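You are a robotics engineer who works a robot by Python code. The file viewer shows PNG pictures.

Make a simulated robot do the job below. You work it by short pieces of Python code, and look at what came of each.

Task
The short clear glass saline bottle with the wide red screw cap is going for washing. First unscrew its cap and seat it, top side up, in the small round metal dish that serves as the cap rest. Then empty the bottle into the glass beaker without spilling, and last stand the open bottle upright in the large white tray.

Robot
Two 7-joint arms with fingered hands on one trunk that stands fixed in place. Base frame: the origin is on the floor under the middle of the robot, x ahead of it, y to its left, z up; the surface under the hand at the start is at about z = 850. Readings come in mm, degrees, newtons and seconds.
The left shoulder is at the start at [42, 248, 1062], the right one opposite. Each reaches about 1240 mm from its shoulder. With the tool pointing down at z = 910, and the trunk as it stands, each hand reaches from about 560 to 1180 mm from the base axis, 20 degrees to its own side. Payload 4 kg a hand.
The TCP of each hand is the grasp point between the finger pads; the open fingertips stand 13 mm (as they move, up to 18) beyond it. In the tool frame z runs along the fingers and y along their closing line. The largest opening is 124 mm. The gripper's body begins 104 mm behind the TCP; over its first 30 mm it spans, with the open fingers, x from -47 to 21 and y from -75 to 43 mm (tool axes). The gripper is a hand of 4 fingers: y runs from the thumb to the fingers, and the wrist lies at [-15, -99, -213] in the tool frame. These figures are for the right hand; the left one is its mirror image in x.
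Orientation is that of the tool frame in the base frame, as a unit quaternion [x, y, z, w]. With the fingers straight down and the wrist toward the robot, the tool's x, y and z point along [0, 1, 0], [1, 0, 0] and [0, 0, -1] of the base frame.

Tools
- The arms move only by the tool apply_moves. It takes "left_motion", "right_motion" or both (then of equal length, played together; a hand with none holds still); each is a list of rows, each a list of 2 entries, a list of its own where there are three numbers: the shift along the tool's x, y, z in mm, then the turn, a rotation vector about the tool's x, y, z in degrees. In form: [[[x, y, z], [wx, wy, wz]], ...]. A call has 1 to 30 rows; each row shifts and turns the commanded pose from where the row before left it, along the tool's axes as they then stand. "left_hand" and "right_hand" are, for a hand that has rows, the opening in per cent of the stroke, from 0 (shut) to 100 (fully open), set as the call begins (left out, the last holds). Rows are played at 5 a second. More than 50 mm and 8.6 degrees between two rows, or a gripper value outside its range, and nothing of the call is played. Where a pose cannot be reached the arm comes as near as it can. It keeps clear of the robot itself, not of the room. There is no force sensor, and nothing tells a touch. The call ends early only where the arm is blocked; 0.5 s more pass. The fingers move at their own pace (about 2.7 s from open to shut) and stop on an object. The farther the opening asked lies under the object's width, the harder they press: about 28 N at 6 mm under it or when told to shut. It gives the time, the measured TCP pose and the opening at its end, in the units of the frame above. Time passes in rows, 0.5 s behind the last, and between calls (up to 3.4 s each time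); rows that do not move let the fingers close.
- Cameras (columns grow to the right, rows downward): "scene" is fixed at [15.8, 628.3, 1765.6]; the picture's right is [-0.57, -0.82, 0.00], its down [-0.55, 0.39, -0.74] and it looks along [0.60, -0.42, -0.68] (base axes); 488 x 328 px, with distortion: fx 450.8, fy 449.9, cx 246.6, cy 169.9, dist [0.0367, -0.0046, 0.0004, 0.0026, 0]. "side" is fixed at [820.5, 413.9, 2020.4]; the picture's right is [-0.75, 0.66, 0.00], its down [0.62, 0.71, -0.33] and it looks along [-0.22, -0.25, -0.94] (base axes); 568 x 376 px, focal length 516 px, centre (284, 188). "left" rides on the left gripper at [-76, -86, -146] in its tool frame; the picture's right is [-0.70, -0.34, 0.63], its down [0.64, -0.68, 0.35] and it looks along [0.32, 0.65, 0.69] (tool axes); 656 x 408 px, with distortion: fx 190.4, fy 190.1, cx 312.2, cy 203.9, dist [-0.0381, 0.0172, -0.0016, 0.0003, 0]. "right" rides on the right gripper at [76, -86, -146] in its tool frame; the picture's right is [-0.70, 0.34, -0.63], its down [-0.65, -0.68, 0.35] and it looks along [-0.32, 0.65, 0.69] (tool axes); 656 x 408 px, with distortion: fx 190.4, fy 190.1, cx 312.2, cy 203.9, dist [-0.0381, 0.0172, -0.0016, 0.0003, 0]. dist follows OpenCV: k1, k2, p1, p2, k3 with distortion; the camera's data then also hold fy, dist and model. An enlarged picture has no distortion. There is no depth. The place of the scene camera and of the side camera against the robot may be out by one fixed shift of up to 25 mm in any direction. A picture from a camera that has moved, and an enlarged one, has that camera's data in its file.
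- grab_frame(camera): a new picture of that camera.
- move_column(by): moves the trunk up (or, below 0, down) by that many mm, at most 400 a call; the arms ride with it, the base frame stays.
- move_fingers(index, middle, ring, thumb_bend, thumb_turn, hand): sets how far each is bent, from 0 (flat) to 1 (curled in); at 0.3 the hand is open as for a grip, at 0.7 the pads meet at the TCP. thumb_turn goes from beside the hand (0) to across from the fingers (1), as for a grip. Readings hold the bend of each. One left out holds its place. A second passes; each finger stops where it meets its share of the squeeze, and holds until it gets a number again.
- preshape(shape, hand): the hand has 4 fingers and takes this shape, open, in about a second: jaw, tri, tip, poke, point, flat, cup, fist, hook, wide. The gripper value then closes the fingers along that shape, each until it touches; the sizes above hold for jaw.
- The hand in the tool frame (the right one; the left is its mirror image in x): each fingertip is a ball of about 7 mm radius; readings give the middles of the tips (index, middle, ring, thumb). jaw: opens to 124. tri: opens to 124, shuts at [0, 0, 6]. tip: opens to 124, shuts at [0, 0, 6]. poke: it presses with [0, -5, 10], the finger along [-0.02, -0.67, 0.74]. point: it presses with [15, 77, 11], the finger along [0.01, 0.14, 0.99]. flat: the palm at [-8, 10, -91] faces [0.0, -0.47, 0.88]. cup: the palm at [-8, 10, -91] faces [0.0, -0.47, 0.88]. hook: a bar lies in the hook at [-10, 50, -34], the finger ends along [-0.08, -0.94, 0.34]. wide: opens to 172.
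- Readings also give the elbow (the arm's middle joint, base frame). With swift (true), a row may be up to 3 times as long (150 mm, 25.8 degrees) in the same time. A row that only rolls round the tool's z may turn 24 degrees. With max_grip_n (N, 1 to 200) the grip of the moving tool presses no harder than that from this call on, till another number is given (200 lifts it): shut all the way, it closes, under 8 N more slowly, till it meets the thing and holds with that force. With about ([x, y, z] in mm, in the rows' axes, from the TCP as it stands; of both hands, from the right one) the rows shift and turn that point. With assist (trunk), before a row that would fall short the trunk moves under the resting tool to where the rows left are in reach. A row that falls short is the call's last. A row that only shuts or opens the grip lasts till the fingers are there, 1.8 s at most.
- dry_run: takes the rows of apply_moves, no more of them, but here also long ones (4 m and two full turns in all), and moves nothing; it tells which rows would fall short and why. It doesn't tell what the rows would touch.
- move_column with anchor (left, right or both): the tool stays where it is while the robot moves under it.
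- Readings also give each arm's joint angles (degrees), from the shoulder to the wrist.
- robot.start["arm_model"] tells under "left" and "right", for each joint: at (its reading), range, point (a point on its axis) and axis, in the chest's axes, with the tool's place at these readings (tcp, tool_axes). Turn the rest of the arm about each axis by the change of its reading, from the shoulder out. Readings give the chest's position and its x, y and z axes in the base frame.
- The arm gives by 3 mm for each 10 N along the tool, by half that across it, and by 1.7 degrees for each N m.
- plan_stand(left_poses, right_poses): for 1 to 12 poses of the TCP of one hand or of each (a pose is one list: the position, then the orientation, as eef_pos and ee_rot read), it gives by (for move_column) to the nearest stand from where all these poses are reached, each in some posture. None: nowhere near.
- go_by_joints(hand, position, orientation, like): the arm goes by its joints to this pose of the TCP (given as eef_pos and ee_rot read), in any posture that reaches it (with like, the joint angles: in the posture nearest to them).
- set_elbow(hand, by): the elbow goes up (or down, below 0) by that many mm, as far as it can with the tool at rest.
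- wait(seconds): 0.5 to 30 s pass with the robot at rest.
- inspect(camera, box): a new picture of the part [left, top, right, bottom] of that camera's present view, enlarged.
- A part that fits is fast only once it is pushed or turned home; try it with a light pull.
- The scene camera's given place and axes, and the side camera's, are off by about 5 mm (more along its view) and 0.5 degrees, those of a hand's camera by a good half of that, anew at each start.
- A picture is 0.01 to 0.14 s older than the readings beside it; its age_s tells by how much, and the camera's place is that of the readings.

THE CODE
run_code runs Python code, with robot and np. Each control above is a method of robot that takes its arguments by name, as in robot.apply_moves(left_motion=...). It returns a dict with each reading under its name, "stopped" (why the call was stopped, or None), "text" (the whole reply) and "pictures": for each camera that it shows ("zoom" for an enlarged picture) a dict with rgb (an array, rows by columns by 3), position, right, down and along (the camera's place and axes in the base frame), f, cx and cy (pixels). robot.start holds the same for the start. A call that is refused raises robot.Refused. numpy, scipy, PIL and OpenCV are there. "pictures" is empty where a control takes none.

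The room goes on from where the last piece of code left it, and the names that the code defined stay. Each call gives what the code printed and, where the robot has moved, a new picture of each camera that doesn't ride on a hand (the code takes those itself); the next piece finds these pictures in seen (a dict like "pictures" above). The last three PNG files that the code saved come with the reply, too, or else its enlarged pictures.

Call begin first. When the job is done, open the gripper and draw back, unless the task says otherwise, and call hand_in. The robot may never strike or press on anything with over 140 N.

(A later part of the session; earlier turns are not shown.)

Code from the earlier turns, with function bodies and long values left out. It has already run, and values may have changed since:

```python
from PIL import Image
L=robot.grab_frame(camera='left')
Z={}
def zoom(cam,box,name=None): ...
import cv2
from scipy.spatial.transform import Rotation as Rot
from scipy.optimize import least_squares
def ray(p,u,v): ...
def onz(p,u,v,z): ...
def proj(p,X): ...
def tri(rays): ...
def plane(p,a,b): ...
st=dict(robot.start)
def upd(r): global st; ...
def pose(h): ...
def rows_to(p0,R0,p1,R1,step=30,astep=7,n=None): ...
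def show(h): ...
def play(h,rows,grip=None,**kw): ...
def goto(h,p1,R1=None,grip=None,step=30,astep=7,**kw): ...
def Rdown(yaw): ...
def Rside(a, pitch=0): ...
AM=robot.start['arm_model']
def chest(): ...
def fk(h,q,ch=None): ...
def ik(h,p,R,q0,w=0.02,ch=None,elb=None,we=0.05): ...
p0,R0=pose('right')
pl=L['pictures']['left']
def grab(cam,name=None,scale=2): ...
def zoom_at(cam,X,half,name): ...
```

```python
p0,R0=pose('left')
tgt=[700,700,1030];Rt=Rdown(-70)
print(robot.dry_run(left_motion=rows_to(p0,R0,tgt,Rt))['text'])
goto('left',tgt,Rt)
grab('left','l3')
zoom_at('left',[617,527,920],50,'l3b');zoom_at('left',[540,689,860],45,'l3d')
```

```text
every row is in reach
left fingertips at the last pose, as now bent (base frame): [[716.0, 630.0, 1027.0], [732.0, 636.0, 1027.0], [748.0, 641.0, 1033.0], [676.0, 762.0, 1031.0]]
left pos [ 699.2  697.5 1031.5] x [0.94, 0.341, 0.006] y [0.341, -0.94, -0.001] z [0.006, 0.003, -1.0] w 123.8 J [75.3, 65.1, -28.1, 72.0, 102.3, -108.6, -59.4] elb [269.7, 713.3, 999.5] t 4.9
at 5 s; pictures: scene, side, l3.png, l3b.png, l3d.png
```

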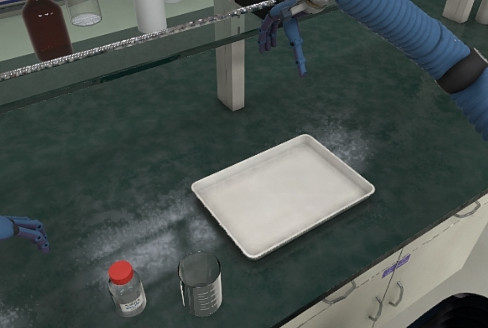

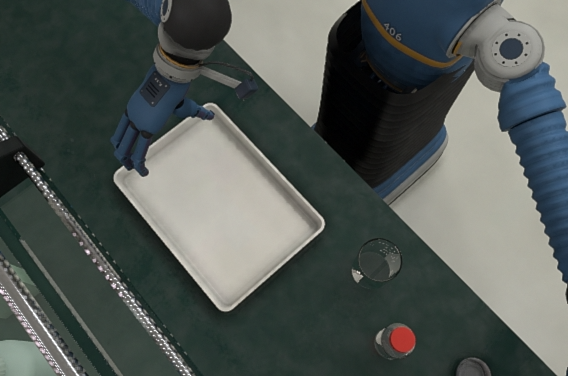

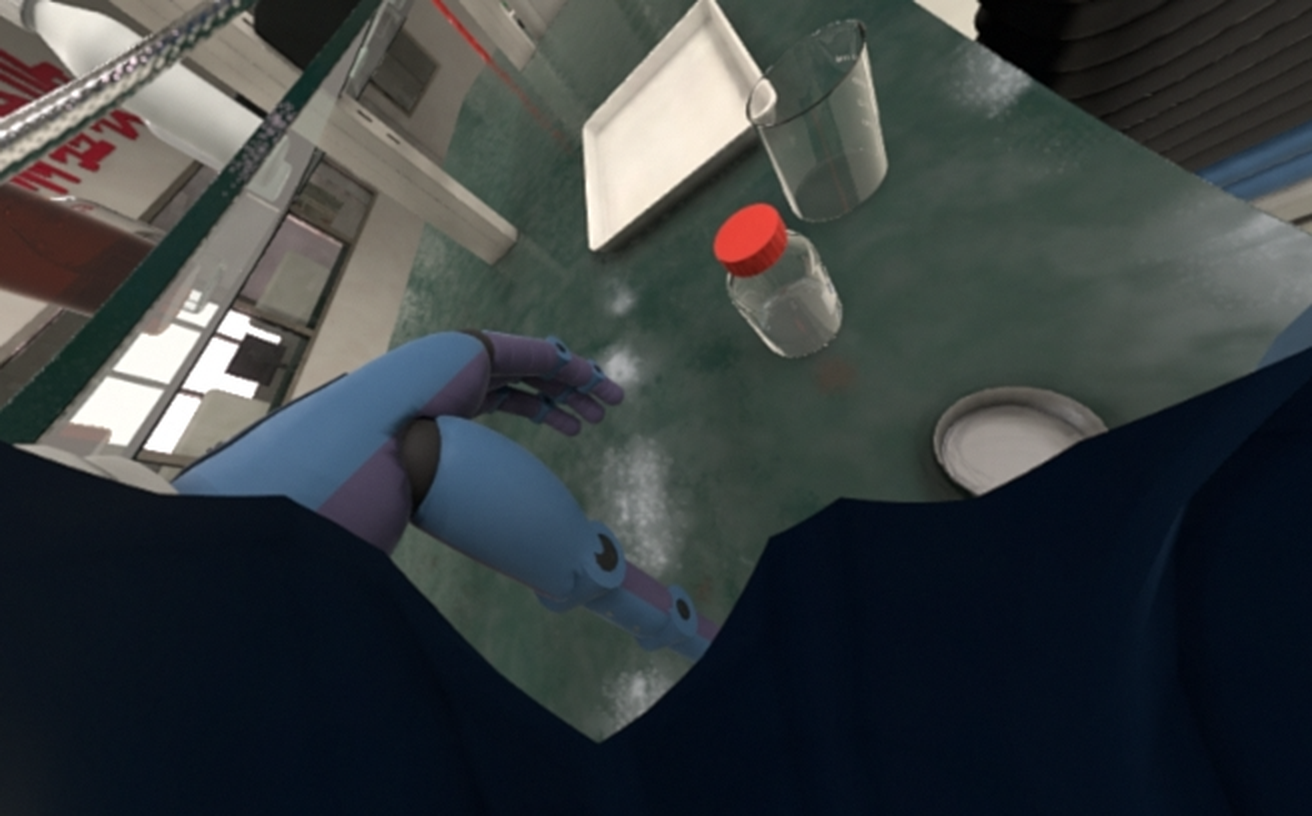

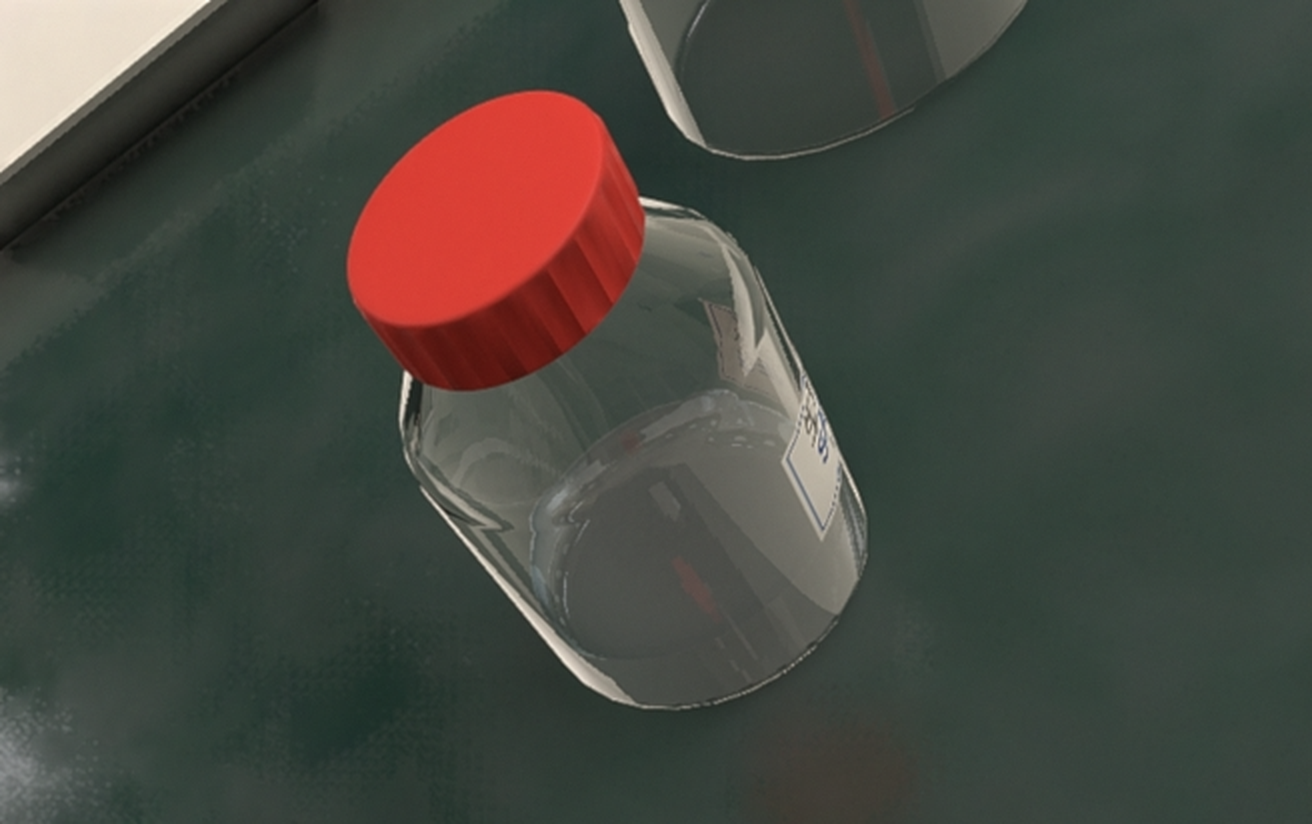

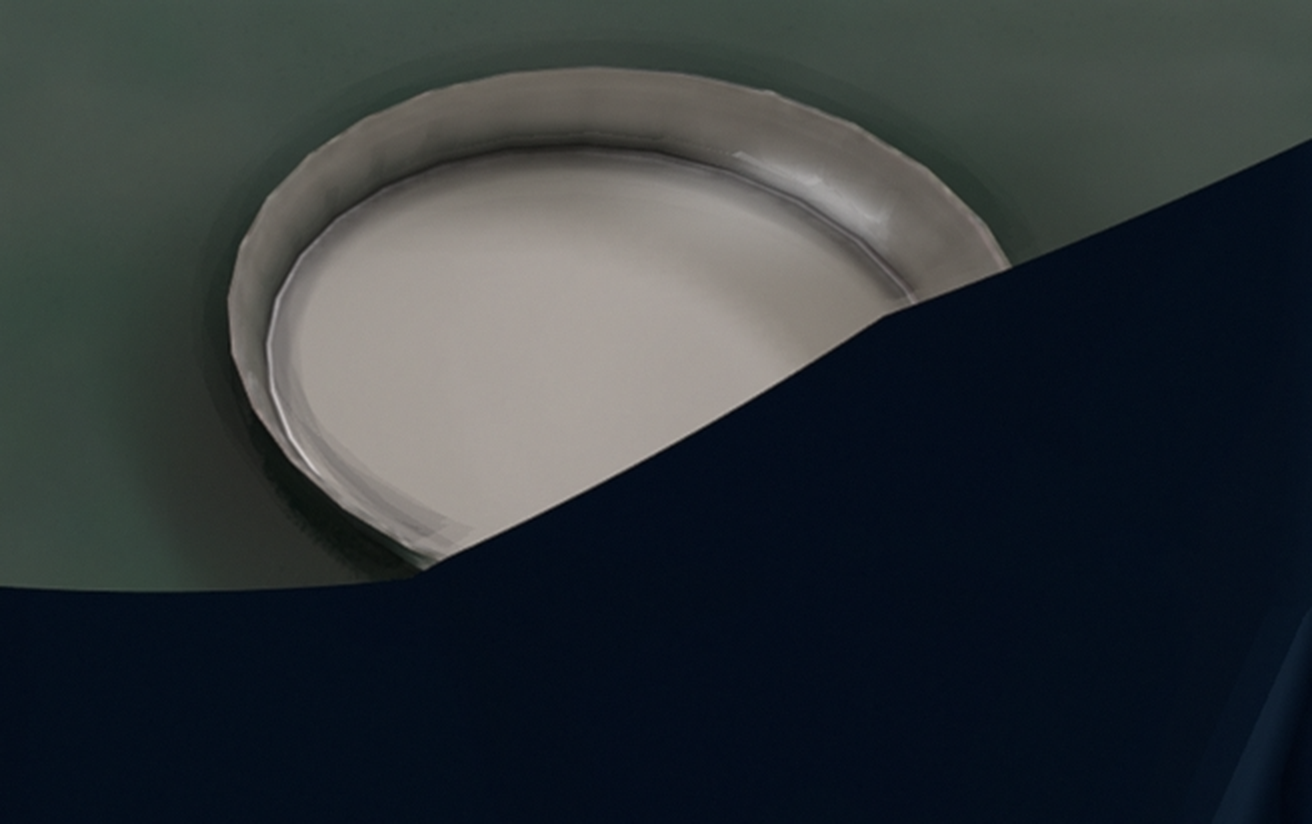

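```python
def redcontour(p):
    a=p['rgb'].astype(int);m=((a[...,0]>1.8*a[...,1])&(a[...,0]>70)).astype(np.uint8)
    m=cv2.morphologyEx(m,cv2.MORPH_OPEN,np.ones((3,3),np.uint8))
    cs,_=cv2.findContours(m,cv2.RETR_EXTERNAL,cv2.CHAIN_APPROX_NONE)
    return max(cs,key=cv2.contourArea)[:,0].astype(float)
th=np.linspace(0,2*np.pi,90,endpoint=False)
def circ(x,y,z,r): return np.stack([x+r*np.cos(th),y+r*np.sin(th),np.full_like(th,z)],1)
dirs=np.stack([np.cos(th[::3]),np.sin(th[::3])])
def fitcap(names,x0):
    sup=[(redcontour(Z[n])@dirs).max(0)+0.5 for n in names]
    def f(x):
        P=np.vstack([circ(x[0],x[1],x[2],x[3]-0.5),circ(x[0],x[1],x[2]-1,x[3]),circ(x[0],x[1],x[2]-x[4],x[3])])
        return np.concatenate([((proj(Z[n],P)@dirs).max(0)-s)/Z[n]['f']*300 for n,s in zip(names,sup)])
    s=least_squares(f,x0);return s.x,np.abs(s.fun).mean()
print(fitcap(['l1','l2b','l3b'],[617,527,975,25,20]))
print(fitcap(['l2b','l3b'],[617,527,975,25,20]))
print(fitcap(['sc1','sd1'],[617,527,975,25,20]))
def fitcirc(obs,x0,fix=None):
    def f(x):
        if fix is not None:
            x=x.copy()
            for k,v in fix.items():x[k]=v
        r=[]
        for n,pts,sc in obs:
            for u,v in pts:
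                X=onz(Z[n],(u+.5)/sc-.5,(v+.5)/sc-.5,x[2]);r.append(np.hypot(X[0]-x[0],X[1]-x[1])-x[3])
        return np.array(r)
    s=least_squares(f,np.array(x0,float));return s.x,np.abs(s.fun).mean()
dish_rim=[('l2d',[(603,156),(700,178),(790,250),(852,370),(863,450),(845,550),(800,612),(680,654),(590,625),(510,560),(450,450),(436,370),(455,270),(520,187)],2),('l3d',[(600,67),(770,90),(860,127),(980,218),(432,91),(308,156),(243,240),(229,320),(252,404),(290,460)],2)]
print('dish rim',fitcirc(dish_rim,[540,689,862,35]))
dish_in=[('l2d',[(660,182),(590,203),(530,270),(509,360),(520,440),(560,520),(640,590),(720,613),(790,606)],2),('l3d',[(590,146),(720,163),(850,236),(910,295),(400,180),(300,256),(268,350),(290,440)],2)]
print('dish floor',fitcirc(dish_in,[540,689,852,30]))
print('bottle base',fitcirc([('l2b',[(720,652),(790,648),(860,615),(905,560),(921,500)],2),('l3b',[(620,702),(680,708),(750,688),(810,650),(850,598),(867,550)],2)],[617,527,852,33]))
zoom_at('left',[534,389,920],65,'l3k')
```

```text
(array([622.9, 525. , 986.9,  23.6,  17.7]), np.float64(1.3455506527259482))
(array([623.2, 524.3, 986.8,  23.5,  18.2]), np.float64(1.5269227507537162))
(array([614.5, 528.4, 983.6,  23.7,  19.4]), np.float64(0.25087912420600156))
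dish rim (array([544.1, 682.1, 878.7,  36. ]), np.float64(1.6789108214113913))
dish floor (array([543.9, 682. , 853. ,  33.9]), np.float64(1.6988779116939845))
bottle base (array([623.8, 525. , 874.4,  39. ]), np.float64(1.0264943964697606))
at 5 s; pictures: l3k.png
```

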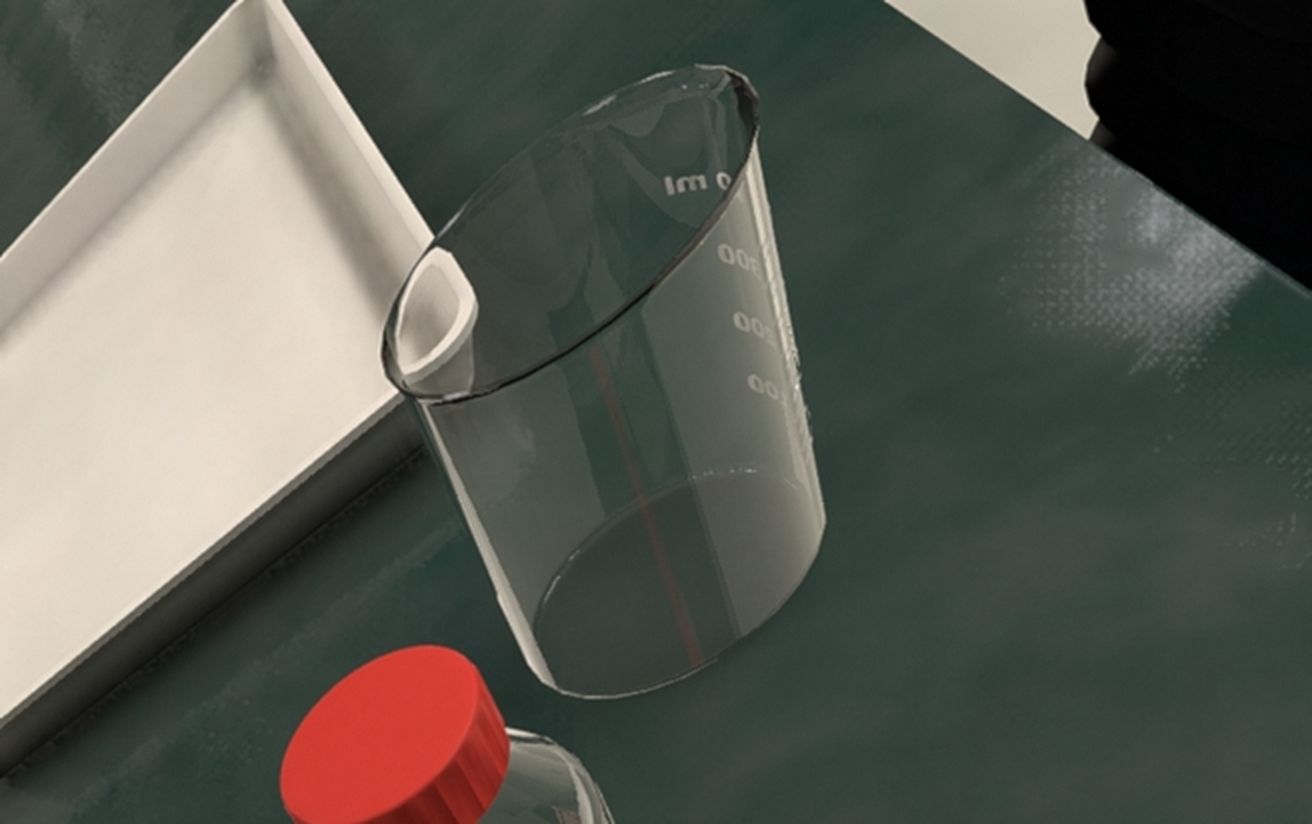

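```python
np.set_printoptions(precision=2,suppress=True)
p,R=pose('left');c=Z['l3']
print(R.inv().apply(c['position']-p),R.inv().apply([c['right'],c['down'],c['along']]).round(3).tolist())
r=robot.wait(seconds=0.5);print(r['text'])
Zraw=dict(Z)
def corr(p,e):
    M=np.array([p['right'],p['down'],p['along']]).T
    U,_,V=np.linalg.svd(M);M=U@V
    M2=M@Rot.from_rotvec(np.radians(e[3:])).as_matrix()
    q=dict(p);q['position']=np.array(p['position'])+M@e[:3];q['right'],q['down'],q['along']=M2.T
    return q
sup={n:(redcontour(Z[n])@dirs).max(0)+0.5 for n in ['l1','l2b','l3b','sc1','sd1']}
base_obs=[('l2b',[(720,652),(790,648),(860,615),(905,560),(921,500)],2),('l3b',[(620,702),(680,708),(750,688),(810,650),(850,598),(867,550)],2),('sc1',[(110,288),(135,291),(160,281),(178,262),(184,240)],1)]
beak_rim=[('l3k',[(382,350),(400,390),(440,402),(520,379),(620,314),(710,228),(758,125),(745,78),(700,65),(600,100),(520,155),(432,243)],2),('sc1',[(284,142),(300,103),(355,77),(405,91),(426,130),(405,175),(350,196),(300,178)],1),('sd1',[(79,83),(100,41),(135,30),(175,48),(189,88),(170,127),(133,140),(95,123)],1),('l2',[(1020,345),(1055,292),(1170,255),(1290,262),(1045,390),(1130,418),(1250,408)],2)]
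beak_base=[('l3k',[(560,692),(610,698),(700,668),(780,612),(824,535)],2),('l2',[(1012,430),(1050,460),(1120,472)],2),('sc1',[(330,281),(365,290),(405,276),(426,250)],1)]
def cres(C,obs,c):
    r=[]
    for n,pts,sc in obs:
        for u,v in pts:
            X=onz(C[n],(u+.5)/sc-.5,(v+.5)/sc-.5,c[2]);r.append(np.hypot(X[0]-c[0],X[1]-c[1])-c[3])
    return np.array(r)
def F(x,pr=False):
    e=x[:6];es=x[6:12];ed=x[12:18];y=x[18:]
    C={n:corr(Zraw[n],e if n[0]=='l' else es if n[:2]=='sc' else ed) for n in ['l1','l2','l2b','l3b','l2d','l3d','l3k','sc1','sd1']}
    bx,by,zt,rc,hc,zb,rb,dx,dy,dz,dr,dz2,dr2,kx,ky,kz,kr,kr2=y
    P=np.vstack([circ(bx,by,zt,rc-0.5),circ(bx,by,zt-1,rc),circ(bx,by,zt-hc,rc)])
    r=[((proj(C[n],P)@dirs).max(0)-s)/C[n]['f']*(300 if n[0]=='l' else 700)*0.6 for n,s in sup.items()]
    r+=[cres(C,dish_rim,[dx,dy,dz,dr]),cres(C,dish_in,[dx,dy,dz2,dr2]),cres(C,base_obs,[bx,by,zb+2,rb]),cres(C,beak_rim,[kx,ky,kz,kr])*.7,cres(C,beak_base,[kx,ky,zb+1,kr2])*.7]
    if pr: print([round(np.abs(a).mean(),2) for a in r])
    r+=[e[:3]/3*.5,e[3:]/.3*.5,es[:3]/15*.5,es[3:]/.5*.5,ed[:3]/15*.5,ed[3:]/.5*.5]
    return np.concatenate(r)
x0=np.r_[np.zeros(18),622,525,985,23.5,19,850,33,544,682,870,36,853,34,540,388,965,45,43]
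s=least_squares(F,x0);F(s.x,True);print(s.x[:6],s.x[6:12],s.x[12:18]);print(dict(zip('bx,by,zt,rc,hc,zb,rb,dx,dy,dz,dr,dz2,dr2,kx,ky,kz,kr,kr2'.split(','),s.x[18:].round(1).tolist())))
```

```text
[ -76.48  -85.63 -147.7 ] [[-0.694, -0.338, 0.636], [0.647, -0.68, 0.344], [0.316, 0.65, 0.69]]
t: 5.4
left_eef_pos: [699.3, 697.0, 1031.2]
left_ee_rot: [0.985, 0.174, 0.004, -0.002]
left_gripper_width: 123.8
left_shape: jaw
left_bend: [0.3, 0.3, 0.3, 0.3, 0.98]
left_fingertips: [[-8.2, 68.4, 5.2], [8.7, 69.1, 5.2], [25.8, 69.9, 0.5], [0.0, -69.1, 0.8]]
left_joint angles: [75.2, 65.1, -28.0, 72.1, 102.3, -108.5, -59.3]
left_elbow: [269.7, 713.3, 999.5]
right_eef_pos: [729.7, 35.3, 1264.9]
right_ee_rot: [0.708, 0.707, -0.001, 0.0]
right_gripper_width: 123.8
right_shape: jaw
right_bend: [0.3, 0.3, 0.3, 0.3, 0.98]
right_fingertips: [[7.7, 68.9, 5.7], [-8.7, 69.4, 4.8], [-25.9, 70.7, -0.6], [-0.2, -68.8, 0.7]]
right_joint angles: [112.5, 16.3, -58.3, 89.1, 65.3, -112.3, 61.5]
right_elbow: [530.7, -363.4, 1203.1]
trunk travel left (down, up): [-225.0, 253.0]
chest position: [7.6, 4.5, 1067.3]
chest axes: [[0.9877, -0.0007, -0.1565], [0.0001, 1.0, -0.004], [0.1565, 0.004, 0.9877]]
[np.float64(0.21), np.float64(0.11), np.float64(0.07), np.float64(0.1), np.float64(0.1), np.float64(0.18), np.float64(0.23), np.float64(0.33), np.float64(0.34), np.float64(0.21)]
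[ 3.17  0.13 -3.06  0.2   0.38  0.16] [ 14.63 -13.01  11.4   -0.37  -0.66  -0.33] [-5.25 -3.44 -1.52 -0.   -0.13  0.23]
{'bx': 618.9, 'by': 520.1, 'zt': 983.0, 'rc': 23.8, 'hc': 19.3, 'zb': 850.7, 'rb': 34.4, 'dx': 539.5, 'dy': 680.3, 'dz': 872.3, 'dr': 35.9, 'dz2': 850.1, 'dr2': 32.7, 'kx': 538.0, 'ky': 380.2, 'kz': 968.6, 'kr': 45.7, 'kr2': 44.2}
at 5 s; pictures: scene, side
```

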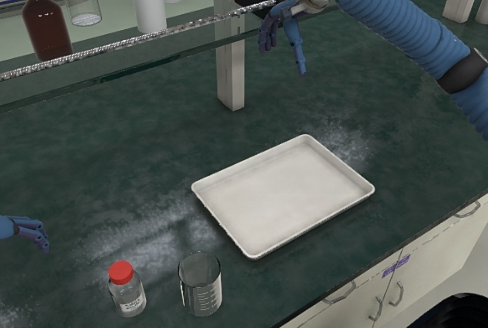

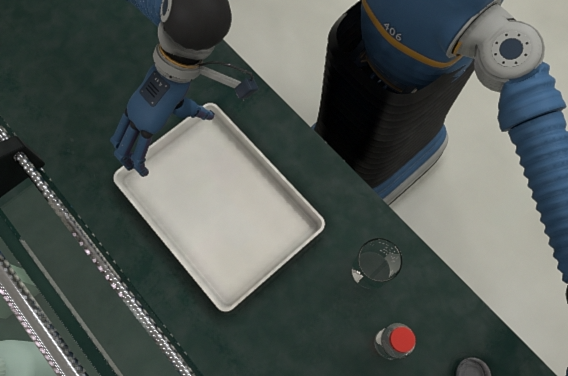

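```python
EL=s.x[:6].copy();ESC=s.x[6:12].copy();ESD=s.x[12:18].copy()
B=np.array([618.9,520.1]);D=np.array([539.5,680.3]);K=np.array([538,380.2])
np.set_printoptions(precision=1,suppress=True)
goto('left',[660,680,1060],Rdown(-20))
r=upd(robot.move_column(by=180));print(r['text'])
```

```text
left pos [ 659.2  679.3 1060.6] x [0.344, 0.939, 0.001] y [0.939, -0.344, -0.002] z [-0.001, 0.002, -1.0] w 123.8 J [66.0, 78.9, -25.9, 93.4, 91.0, -85.4, -9.0] elb [157.5, 753.1, 1030.8] t 7.6
t: 10.4
left_eef_pos: [660.7, 680.8, 1238.8]
left_ee_rot: [0.819, 0.574, 0.003, -0.001]
left_gripper_width: 123.8
left_shape: jaw
left_bend: [0.3, 0.3, 0.3, 0.3, 0.98]
left_fingertips: [[-8.2, 68.4, 5.2], [8.7, 69.1, 5.2], [25.8, 69.9, 0.5], [0.0, -69.1, 0.8]]
left_joint angles: [55.5, 70.9, -17.4, 90.2, 83.5, -91.3, -10.3]
left_elbow: [176.8, 734.5, 1173.7]
right_eef_pos: [730.7, 34.6, 1445.0]
right_ee_rot: [0.707, 0.707, 0.0, 0.0]
right_gripper_width: 123.8
right_shape: jaw
right_bend: [0.3, 0.3, 0.3, 0.3, 0.98]
right_fingertips: [[7.7, 68.9, 5.7], [-8.7, 69.4, 4.8], [-25.9, 70.7, -0.6], [-0.2, -68.8, 0.7]]
right_joint angles: [99.2, 12.5, -51.1, 85.7, 56.0, -115.5, 55.5]
right_elbow: [520.3, -332.1, 1345.0]
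trunk travel left (down, up): [-405.0, 73.0]
chest position: [-20.3, 5.5, 1247.2]
chest axes: [[0.9998, -0.0001, -0.0194], [0.0, 1.0, -0.0043], [0.0194, 0.0043, 0.9998]]
at 10 s; pictures: scene, side
```

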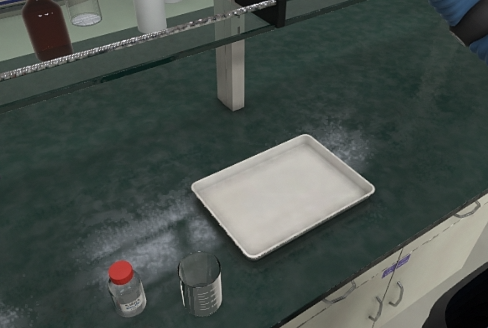

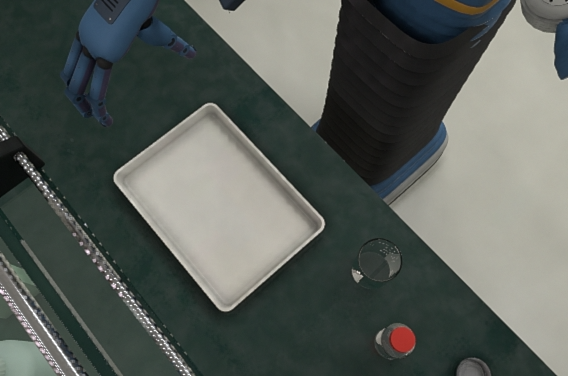

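```python
for a in (35,45,55):
  for pitch in (15,):
   for ez in (960,1020,1080):
    R=Rside(a,pitch)
    q,e=ik('right',np.r_[B,908],R,np.array([60,-10,-60,60,90,-40,40.]),w=0.005,elb=ez)
    pts=fk('right',q)[2]
    print(a,pitch,ez,q,round(e,1),pts[3],pts[5])
q=np.array(st['left_joint angles'])
for yaw in range(-120,151,30):
    q,e=ik('left',np.r_[B,978],Rdown(yaw),q,w=0.005,elb=1150)
    pts=fk('left',q)[2];print(yaw,q,round(e,1),pts[3],pts[5])
```

```text
35 15 960 [ 55.1  -8.6 -72.7  63.  105.9 -25.3  21.6] 0.0 [ 433.6 -134.2  959.9] [658.1 291.5 948.7]
35 15 1020 [ 64.1  -7.  -87.1  63.  133.7 -16.8   8.1] 0.0 [ 471.8 -146.7 1019.5] [658.  291.5 948.7]
35 15 1080 [ 69.9  -7.2 -96.3  63.  163.  -13.5 -12.3] 0.1 [ 490.3 -145.3 1061.7] [658.  291.5 948.7]
45 15 960 [ 53.6 -13.7 -64.1  53.6 110.4 -41.5   7.8] 0.0 [419.8 -91.5 959.9] [697.1 301.7 948.6]
45 15 1020 [ 63.4 -10.9 -82.9  53.6 138.9 -32.7  -2.3] 0.0 [ 463.1 -112.9 1019.6] [697.1 301.7 948.6]
45 15 1080 [ 70.1 -10.8 -95.5  53.6 163.  -29.2 -14.6] 0.0 [ 484.3 -113.6 1066.6] [697.1 301.8 948.7]
55 15 960 [ 52.5 -22.  -48.8  40.8 101.6 -60.3  -1.2] 0.1 [398.8 -26.2 974. ] [733.8 318.6 948.7]
55 15 1020 [ 61.6 -17.3 -73.7  40.8 132.7 -50.8  -7. ] 0.0 [ 443.2  -58.4 1019.6] [733.9 318.6 948.6]
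55 15 1080 [ 70.3 -16.5 -94.9  40.8 163.  -46.  -17.3] 0.0 [ 470.3  -64.2 1073.8] [733.8 318.6 948.7]
-120 [  59.9   67.7  -55.3   90.7  115.8 -101.3  -95.4] 0.0 [ 217.4  719.3 1149.8] [ 681.5  598.4 1191.2]
-90 [ 50.9  72.5 -46.8  96.  114.4 -83.6 -71.6] 0.0 [ 169.1  737.5 1150. ] [ 633.9  619.2 1191.2]
-60 [ 37.1  76.3 -33.8 103.5 104.3 -67.3 -42.9] 0.0 [ 122.5  749.9 1150.1] [ 582.3  613.5 1191.2]
-30 [ 24.5  78.1 -22.3 111.3  83.6 -58.8  -5.3] 0.0 [  93.1  755.4 1150.1] [ 540.6  582.7 1191.2]
0 [ 24.9  78.1 -23.8 117.3  60.1 -64.4  35.4] 0.0 [  93.7  755.3 1150. ] [ 519.8  535.1 1191.2]
30 [ 38.9  76.2 -38.6 119.8  46.4 -81.6  68.8] 0.0 [ 126.2  749.1 1149.9] [ 525.5  483.5 1191.2]
60 [  53.4   72.   -53.3  118.1   43.7 -101.7   96.2] 0.0 [ 176.8  734.9 1149.9] [ 556.3  441.7 1191.2]
90 [  75.6   68.9  -78.3  112.5   55.2 -114.   126.8] 0.3 [ 228.1  722.  1196.9] [ 603.8  421.1 1191.1]
120 [ 100.4   64.1 -108.6  104.9   78.5 -114.   158.4] 0.5 [ 270.3  702.3 1278.9] [ 655.3  427.  1191. ]
150 [ 123.9   51.  -146.    93.2  110.8  -99.1  171. ] 36.7 [ 317.5  641.3 1409.2] [ 716.1  480.  1192.6]
at 10 s; pictures: none, as the robot has not moved
```

```python
RG=Rside(42,15)
p0,R0=pose('right');tgt=[700,380,1130]
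rows=rows_to(p0,R0,tgt,RG);print(len(rows))
r=robot.dry_run(right_motion=rows);print(r['text'])
if 'every row' in r['text']:
    n=len(rows)//2
    play('right',rows[:n]);show('right')
    goto('right',tgt,RG)
grab('right','r1')
```

```text
16
every row is in reach
right fingertips at the last pose, as now bent (base frame): [[745.0, 430.0, 1139.0], [748.0, 427.0, 1122.0], [755.0, 421.0, 1107.0], [646.0, 334.0, 1132.0]]
right pos [ 714.7  207.6 1289.9] x [-0.211, 0.77, 0.602] y [0.926, 0.354, -0.129] z [-0.312, 0.531, -0.788] w 123.8 J [81.0, 10.5, -50.4, 89.3, 72.2, -81.9, 63.8] elb [526.7, -314.3, 1184.4] t 12.9
right pos [ 696.9  379.1 1129.7] x [-0.175, 0.193, 0.965] y [0.744, 0.668, 0.001] z [-0.645, 0.719, -0.261] w 123.8 J [60.6, -2.4, -50.0, 72.8, 97.3, -52.4, 32.6] elb [473.2, -198.8, 1009.5] t 15.1
at 15 s; pictures: scene, side, r1.png
```

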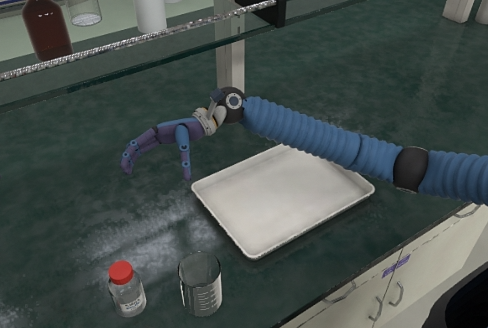

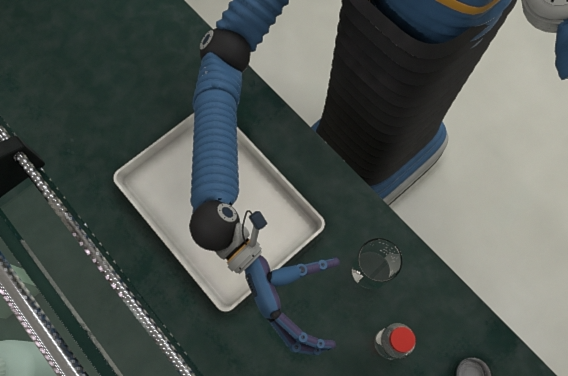

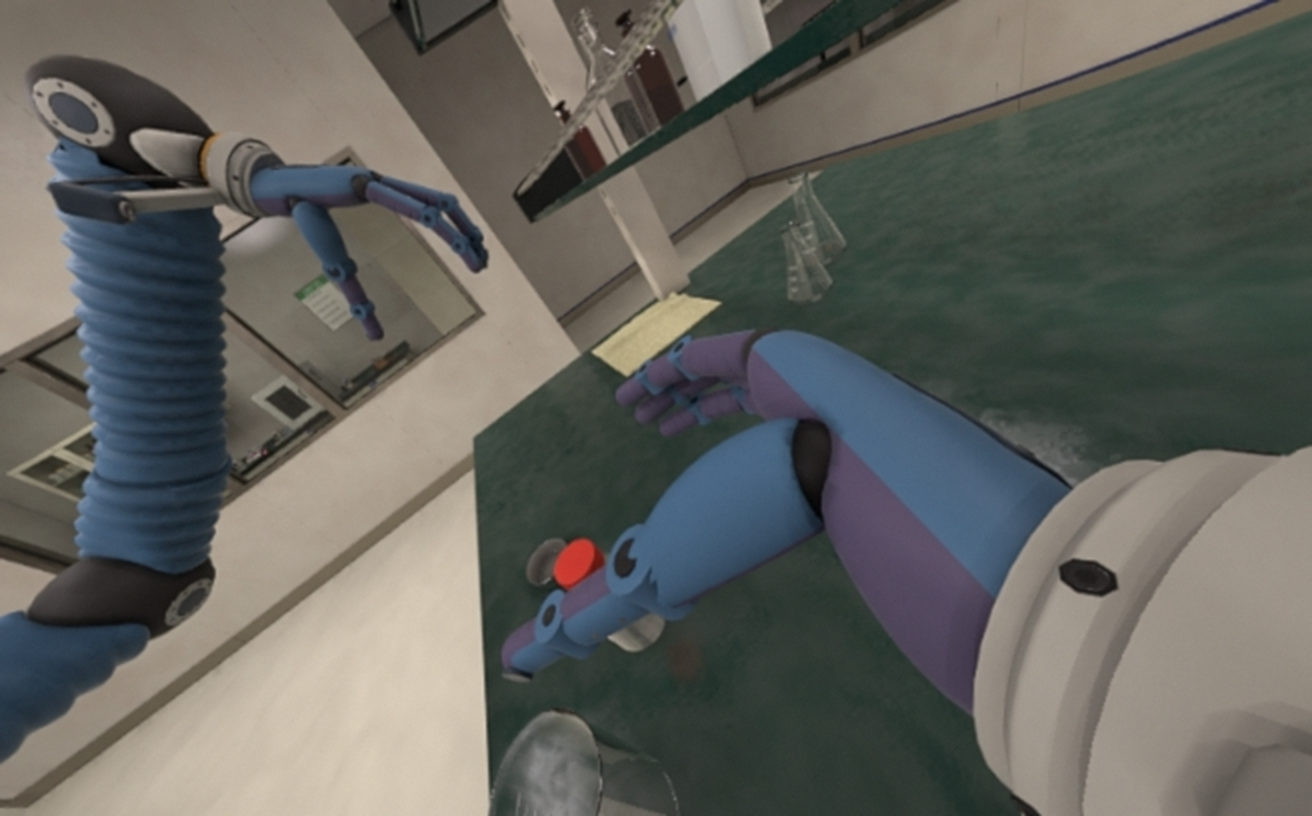

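```python
r=upd(robot.set_elbow(hand='right',by=110));print(r['stopped']);show('right')
zh=RG.apply([0,0,1]);zh[2]=0;zh/=np.linalg.norm(zh)
pre=np.r_[B,908]-zh*85
goto('right',pre+[0,0,120],RG)
grab('right','r2');zoom_at('right',[619,520,920],55,'r2b')
```

```text
None
right pos [ 698.6  379.4 1131.9] x [-0.174, 0.192, 0.966] y [0.744, 0.669, 0.0] z [-0.646, 0.718, -0.259] w 123.8 J [75.6, 5.4, -74.7, 72.8, 127.9, -35.7, 22.9] elb [519.2, -263.1, 1119.2] t 16.5
right pos [ 677.2  458.4 1028.4] x [-0.174, 0.191, 0.966] y [0.743, 0.67, 0.002] z [-0.647, 0.718, -0.259] w 123.8 J [71.5, -2.3, -80.6, 64.3, 134.7, -31.3, 11.2] elb [506.1, -191.4, 1086.9] t 18.0
at 18 s; pictures: scene, side, r2.png, r2b.png
```

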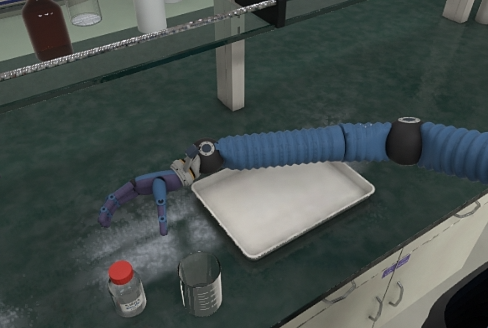

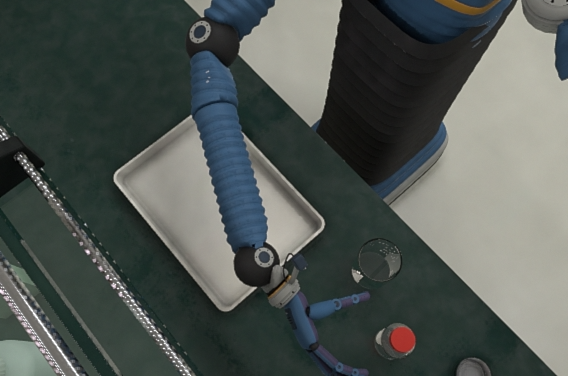

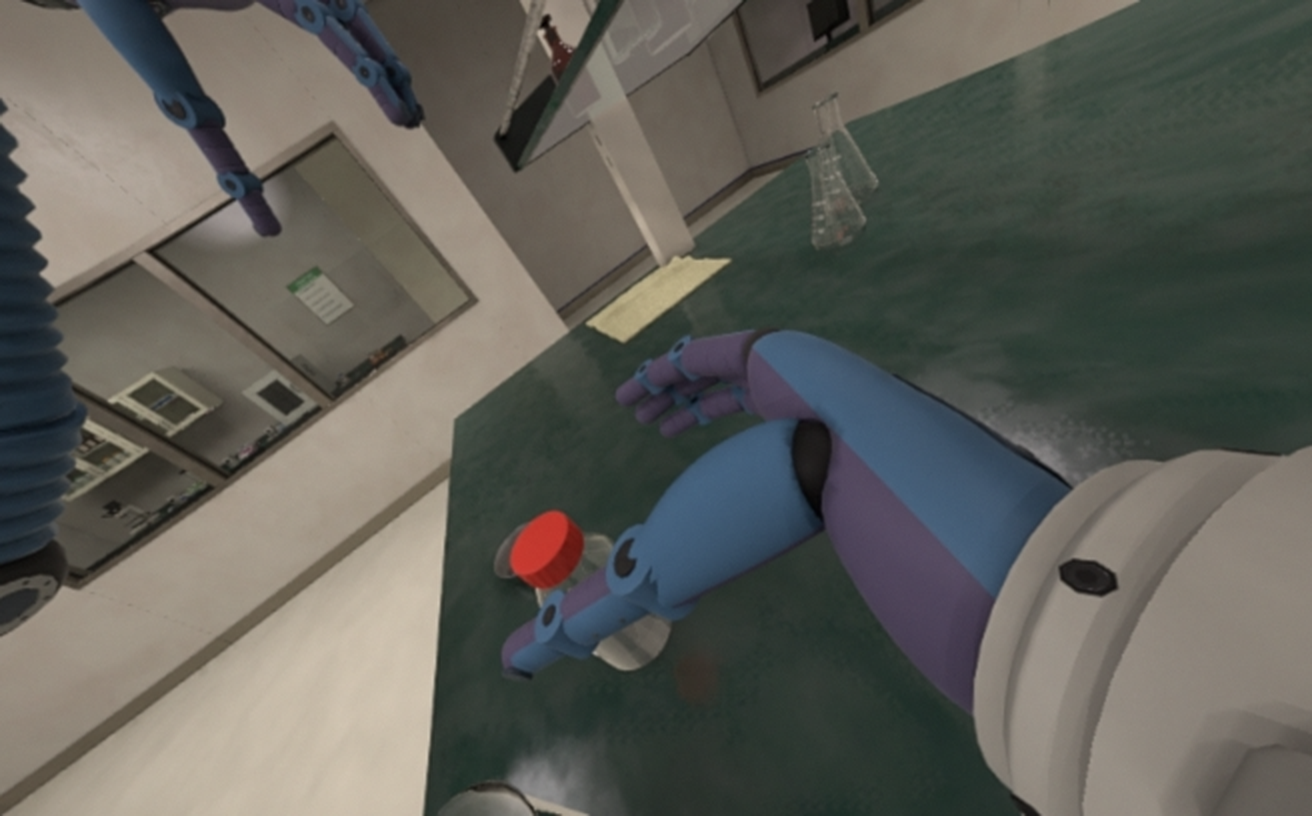

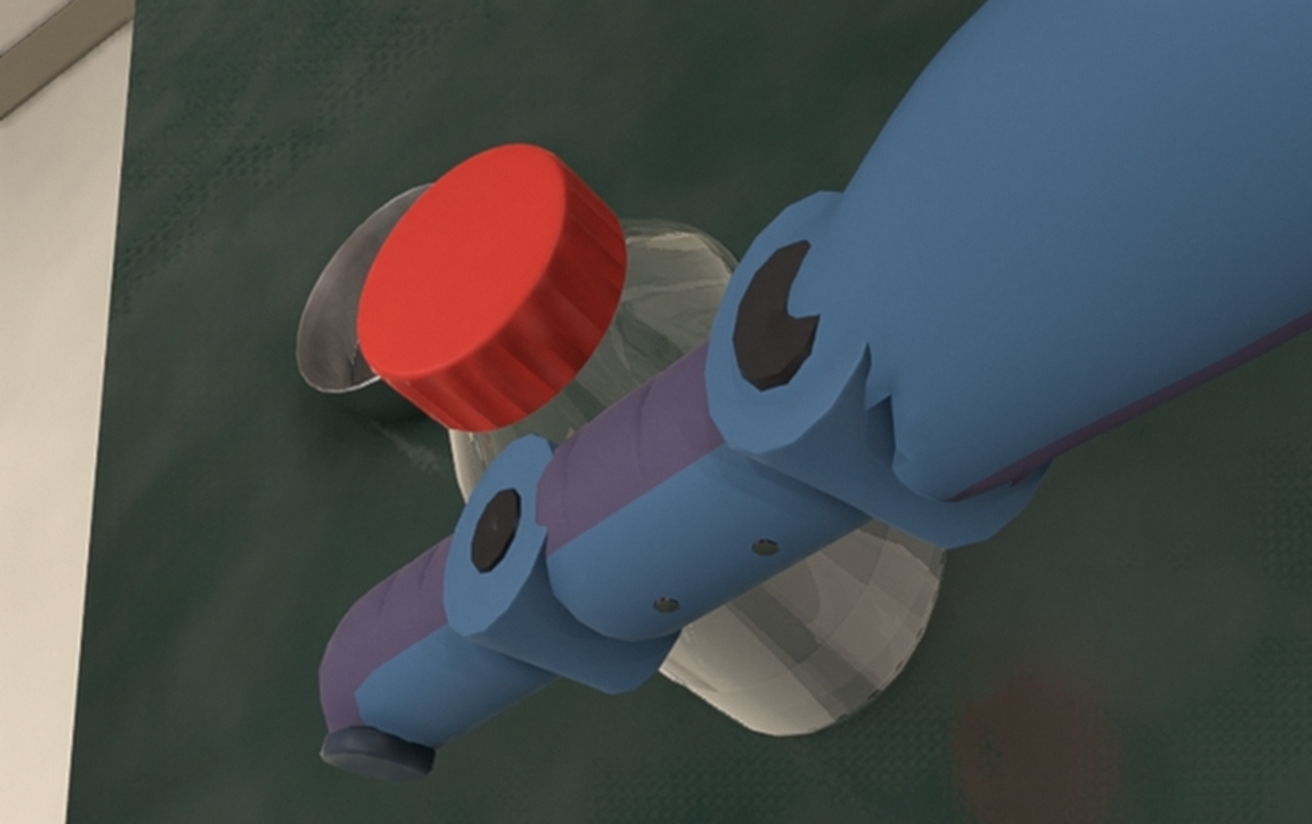

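```python
goto('right',pre+[0,0,40],RG,step=20)
goto('right',pre+[0,0,2],RG,step=12)
zoom_at('right',[619,520,925],65,'r3b')
zoom_at('left',[640,470,910],55,'l4')
def overlay(name,curves,e=None,out=None):
    p=Z[name]
    if e is not None:p=corr(p,e)
    im=cv2.resize(p['rgb'],None,fx=2,fy=2,interpolation=cv2.INTER_CUBIC)
    for c in curves:
        uv=proj(p,c)*2+.5
        for u,v in uv: cv2.circle(im,(int(round(u)),int(round(v))),1 if len(uv)>8 else 4,(255,255,0),-1)
    Image.fromarray(im).save((out or name)+'.png')
def tips(h):
    p,R=pose(h);return p+R.apply(st[h+'_fingertips'])
bot=[circ(*B,983,23.8),circ(*B,963.7,23.8),circ(*B,853,34.4),circ(*B,940,34.4)]
overlay('r3b',bot+[tips('right')]);overlay('l4',bot+[tips('right')],EL)
```

```text
right pos [676.  456.6 947.2] x [-0.175, 0.192, 0.966] y [0.745, 0.667, 0.003] z [-0.644, 0.72, -0.26] w 123.8 J [65.4, -3.8, -79.4, 59.5, 135.1, -33.1, 3.4] elb [483.8, -177.4, 1033.1] t 19.6
right pos [674.3 456.4 906.6] x [-0.173, 0.192, 0.966] y [0.742, 0.671, -0.001] z [-0.648, 0.716, -0.258] w 123.8 J [62.0, -5.1, -77.7, 56.3, 134.1, -35.0, -0.2] elb [467.5, -166.1, 1008.1] t 20.9
at 21 s; pictures: scene, side, r3b.png, l4.png
```

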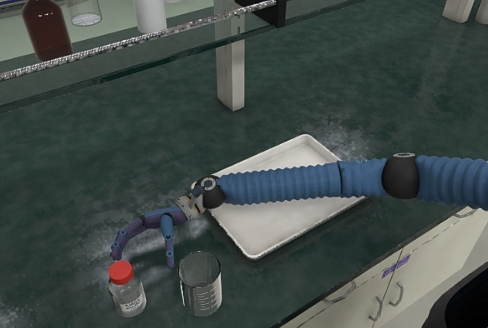

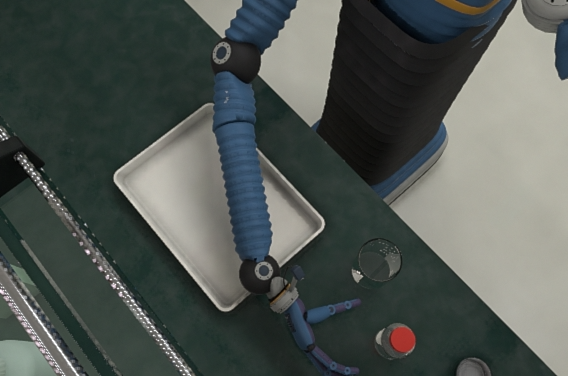

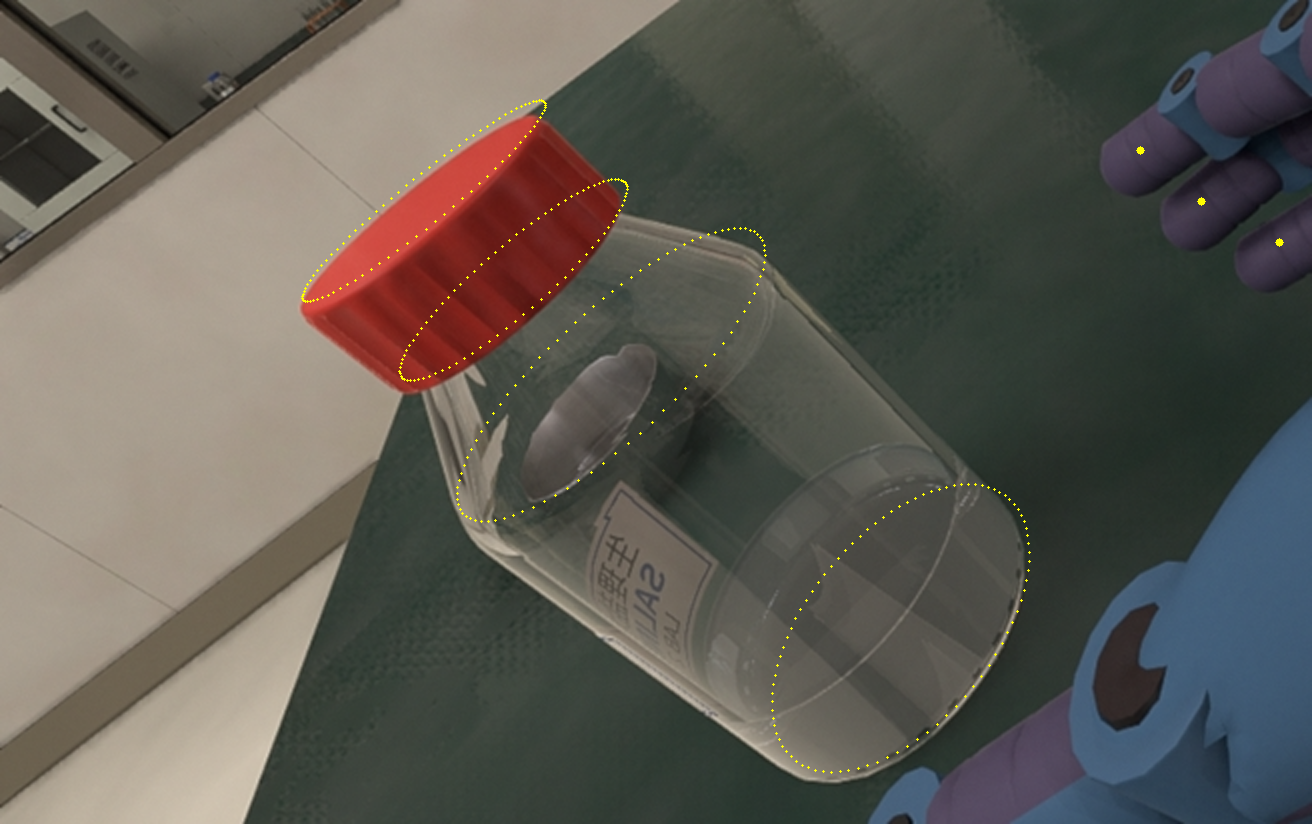

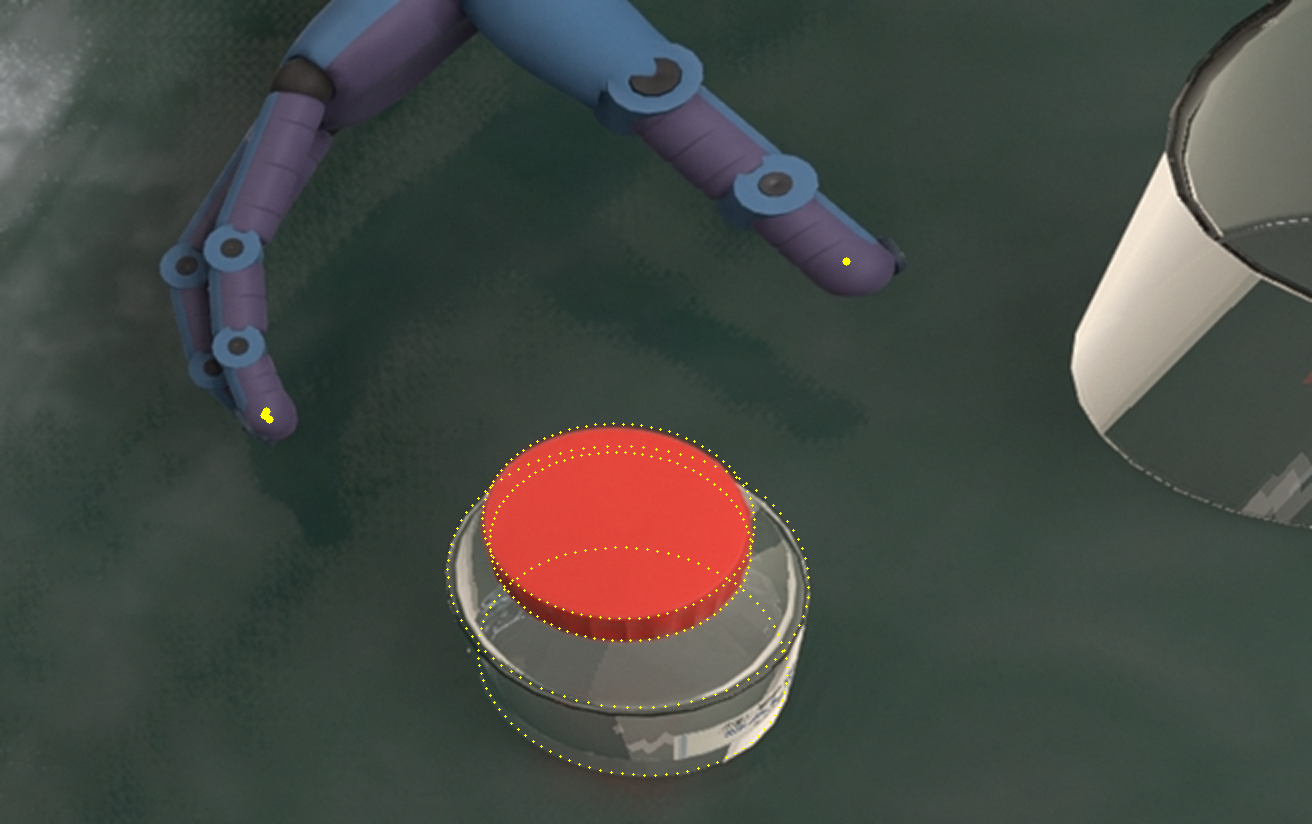

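```python
Z0=[[0,0,0],[0,0,0]]
r=play('right',[Z0]*3,grip=58);print(st['right_gripper_width'],st['right_fingertips'],st['right_bend'])
zoom_at('left',[660,450,910],55,'l5');overlay('l5',[tips('right')],EL)
r=play('right',[Z0]*3,grip=85);print(st['right_gripper_width'],st['right_fingertips']);show('right')
supr={n:(redcontour(Z[n])@dirs).max(0)+0.5 for n in ['r2b','r3b']}
def Fr(e):
    P=np.vstack([circ(*B,983,23.3),circ(*B,982,23.8),circ(*B,963.7,23.8)])
    C={n:corr(Z[n],e) for n in ['r2b','r3b']}
    r=[((proj(C[n],P)@dirs).max(0)-s_)/C[n]['f']*200 for n,s_ in supr.items()]
    r.append(cres(C,[('r2b',[(298,360),(320,390),(345,393),(320,275),(370,215),(420,186)],2)],[*D,872.3,35.9])*.5)
    r+=[e[:3]/3*.5,e[3:]/.3*.5]
    return np.concatenate(r)
sr=least_squares(Fr,np.zeros(6));ER=sr.x;print(ER.round(2).tolist(),np.abs(sr.fun).mean())
```

```text
72.1 [[8.4, 43.6, 4.8], [-8.8, 43.7, 5.9], [-25.7, 43.6, 0.0], [-0.2, -44.2, 5.3]] [0.47, 0.47, 0.47, 0.47, 0.99]
105.0 [[6.9, 60.0, 4.9], [-9.5, 60.6, 4.8], [-24.9, 60.3, -0.5], [0.6, -61.4, 3.8]]
right pos [674.2 456.4 906.7] x [-0.173, 0.195, 0.965] y [0.742, 0.67, -0.002] z [-0.648, 0.716, -0.26] w 105.0 J [62.1, -5.1, -77.7, 56.3, 134.1, -34.9, -0.2] elb [467.5, -166.1, 1008.1] t 24.8
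[0.7, -3.09, -2.65, -0.02, 0.37, -0.39] 0.23038079645559886
at 25 s; pictures: scene, side, l5.png
```

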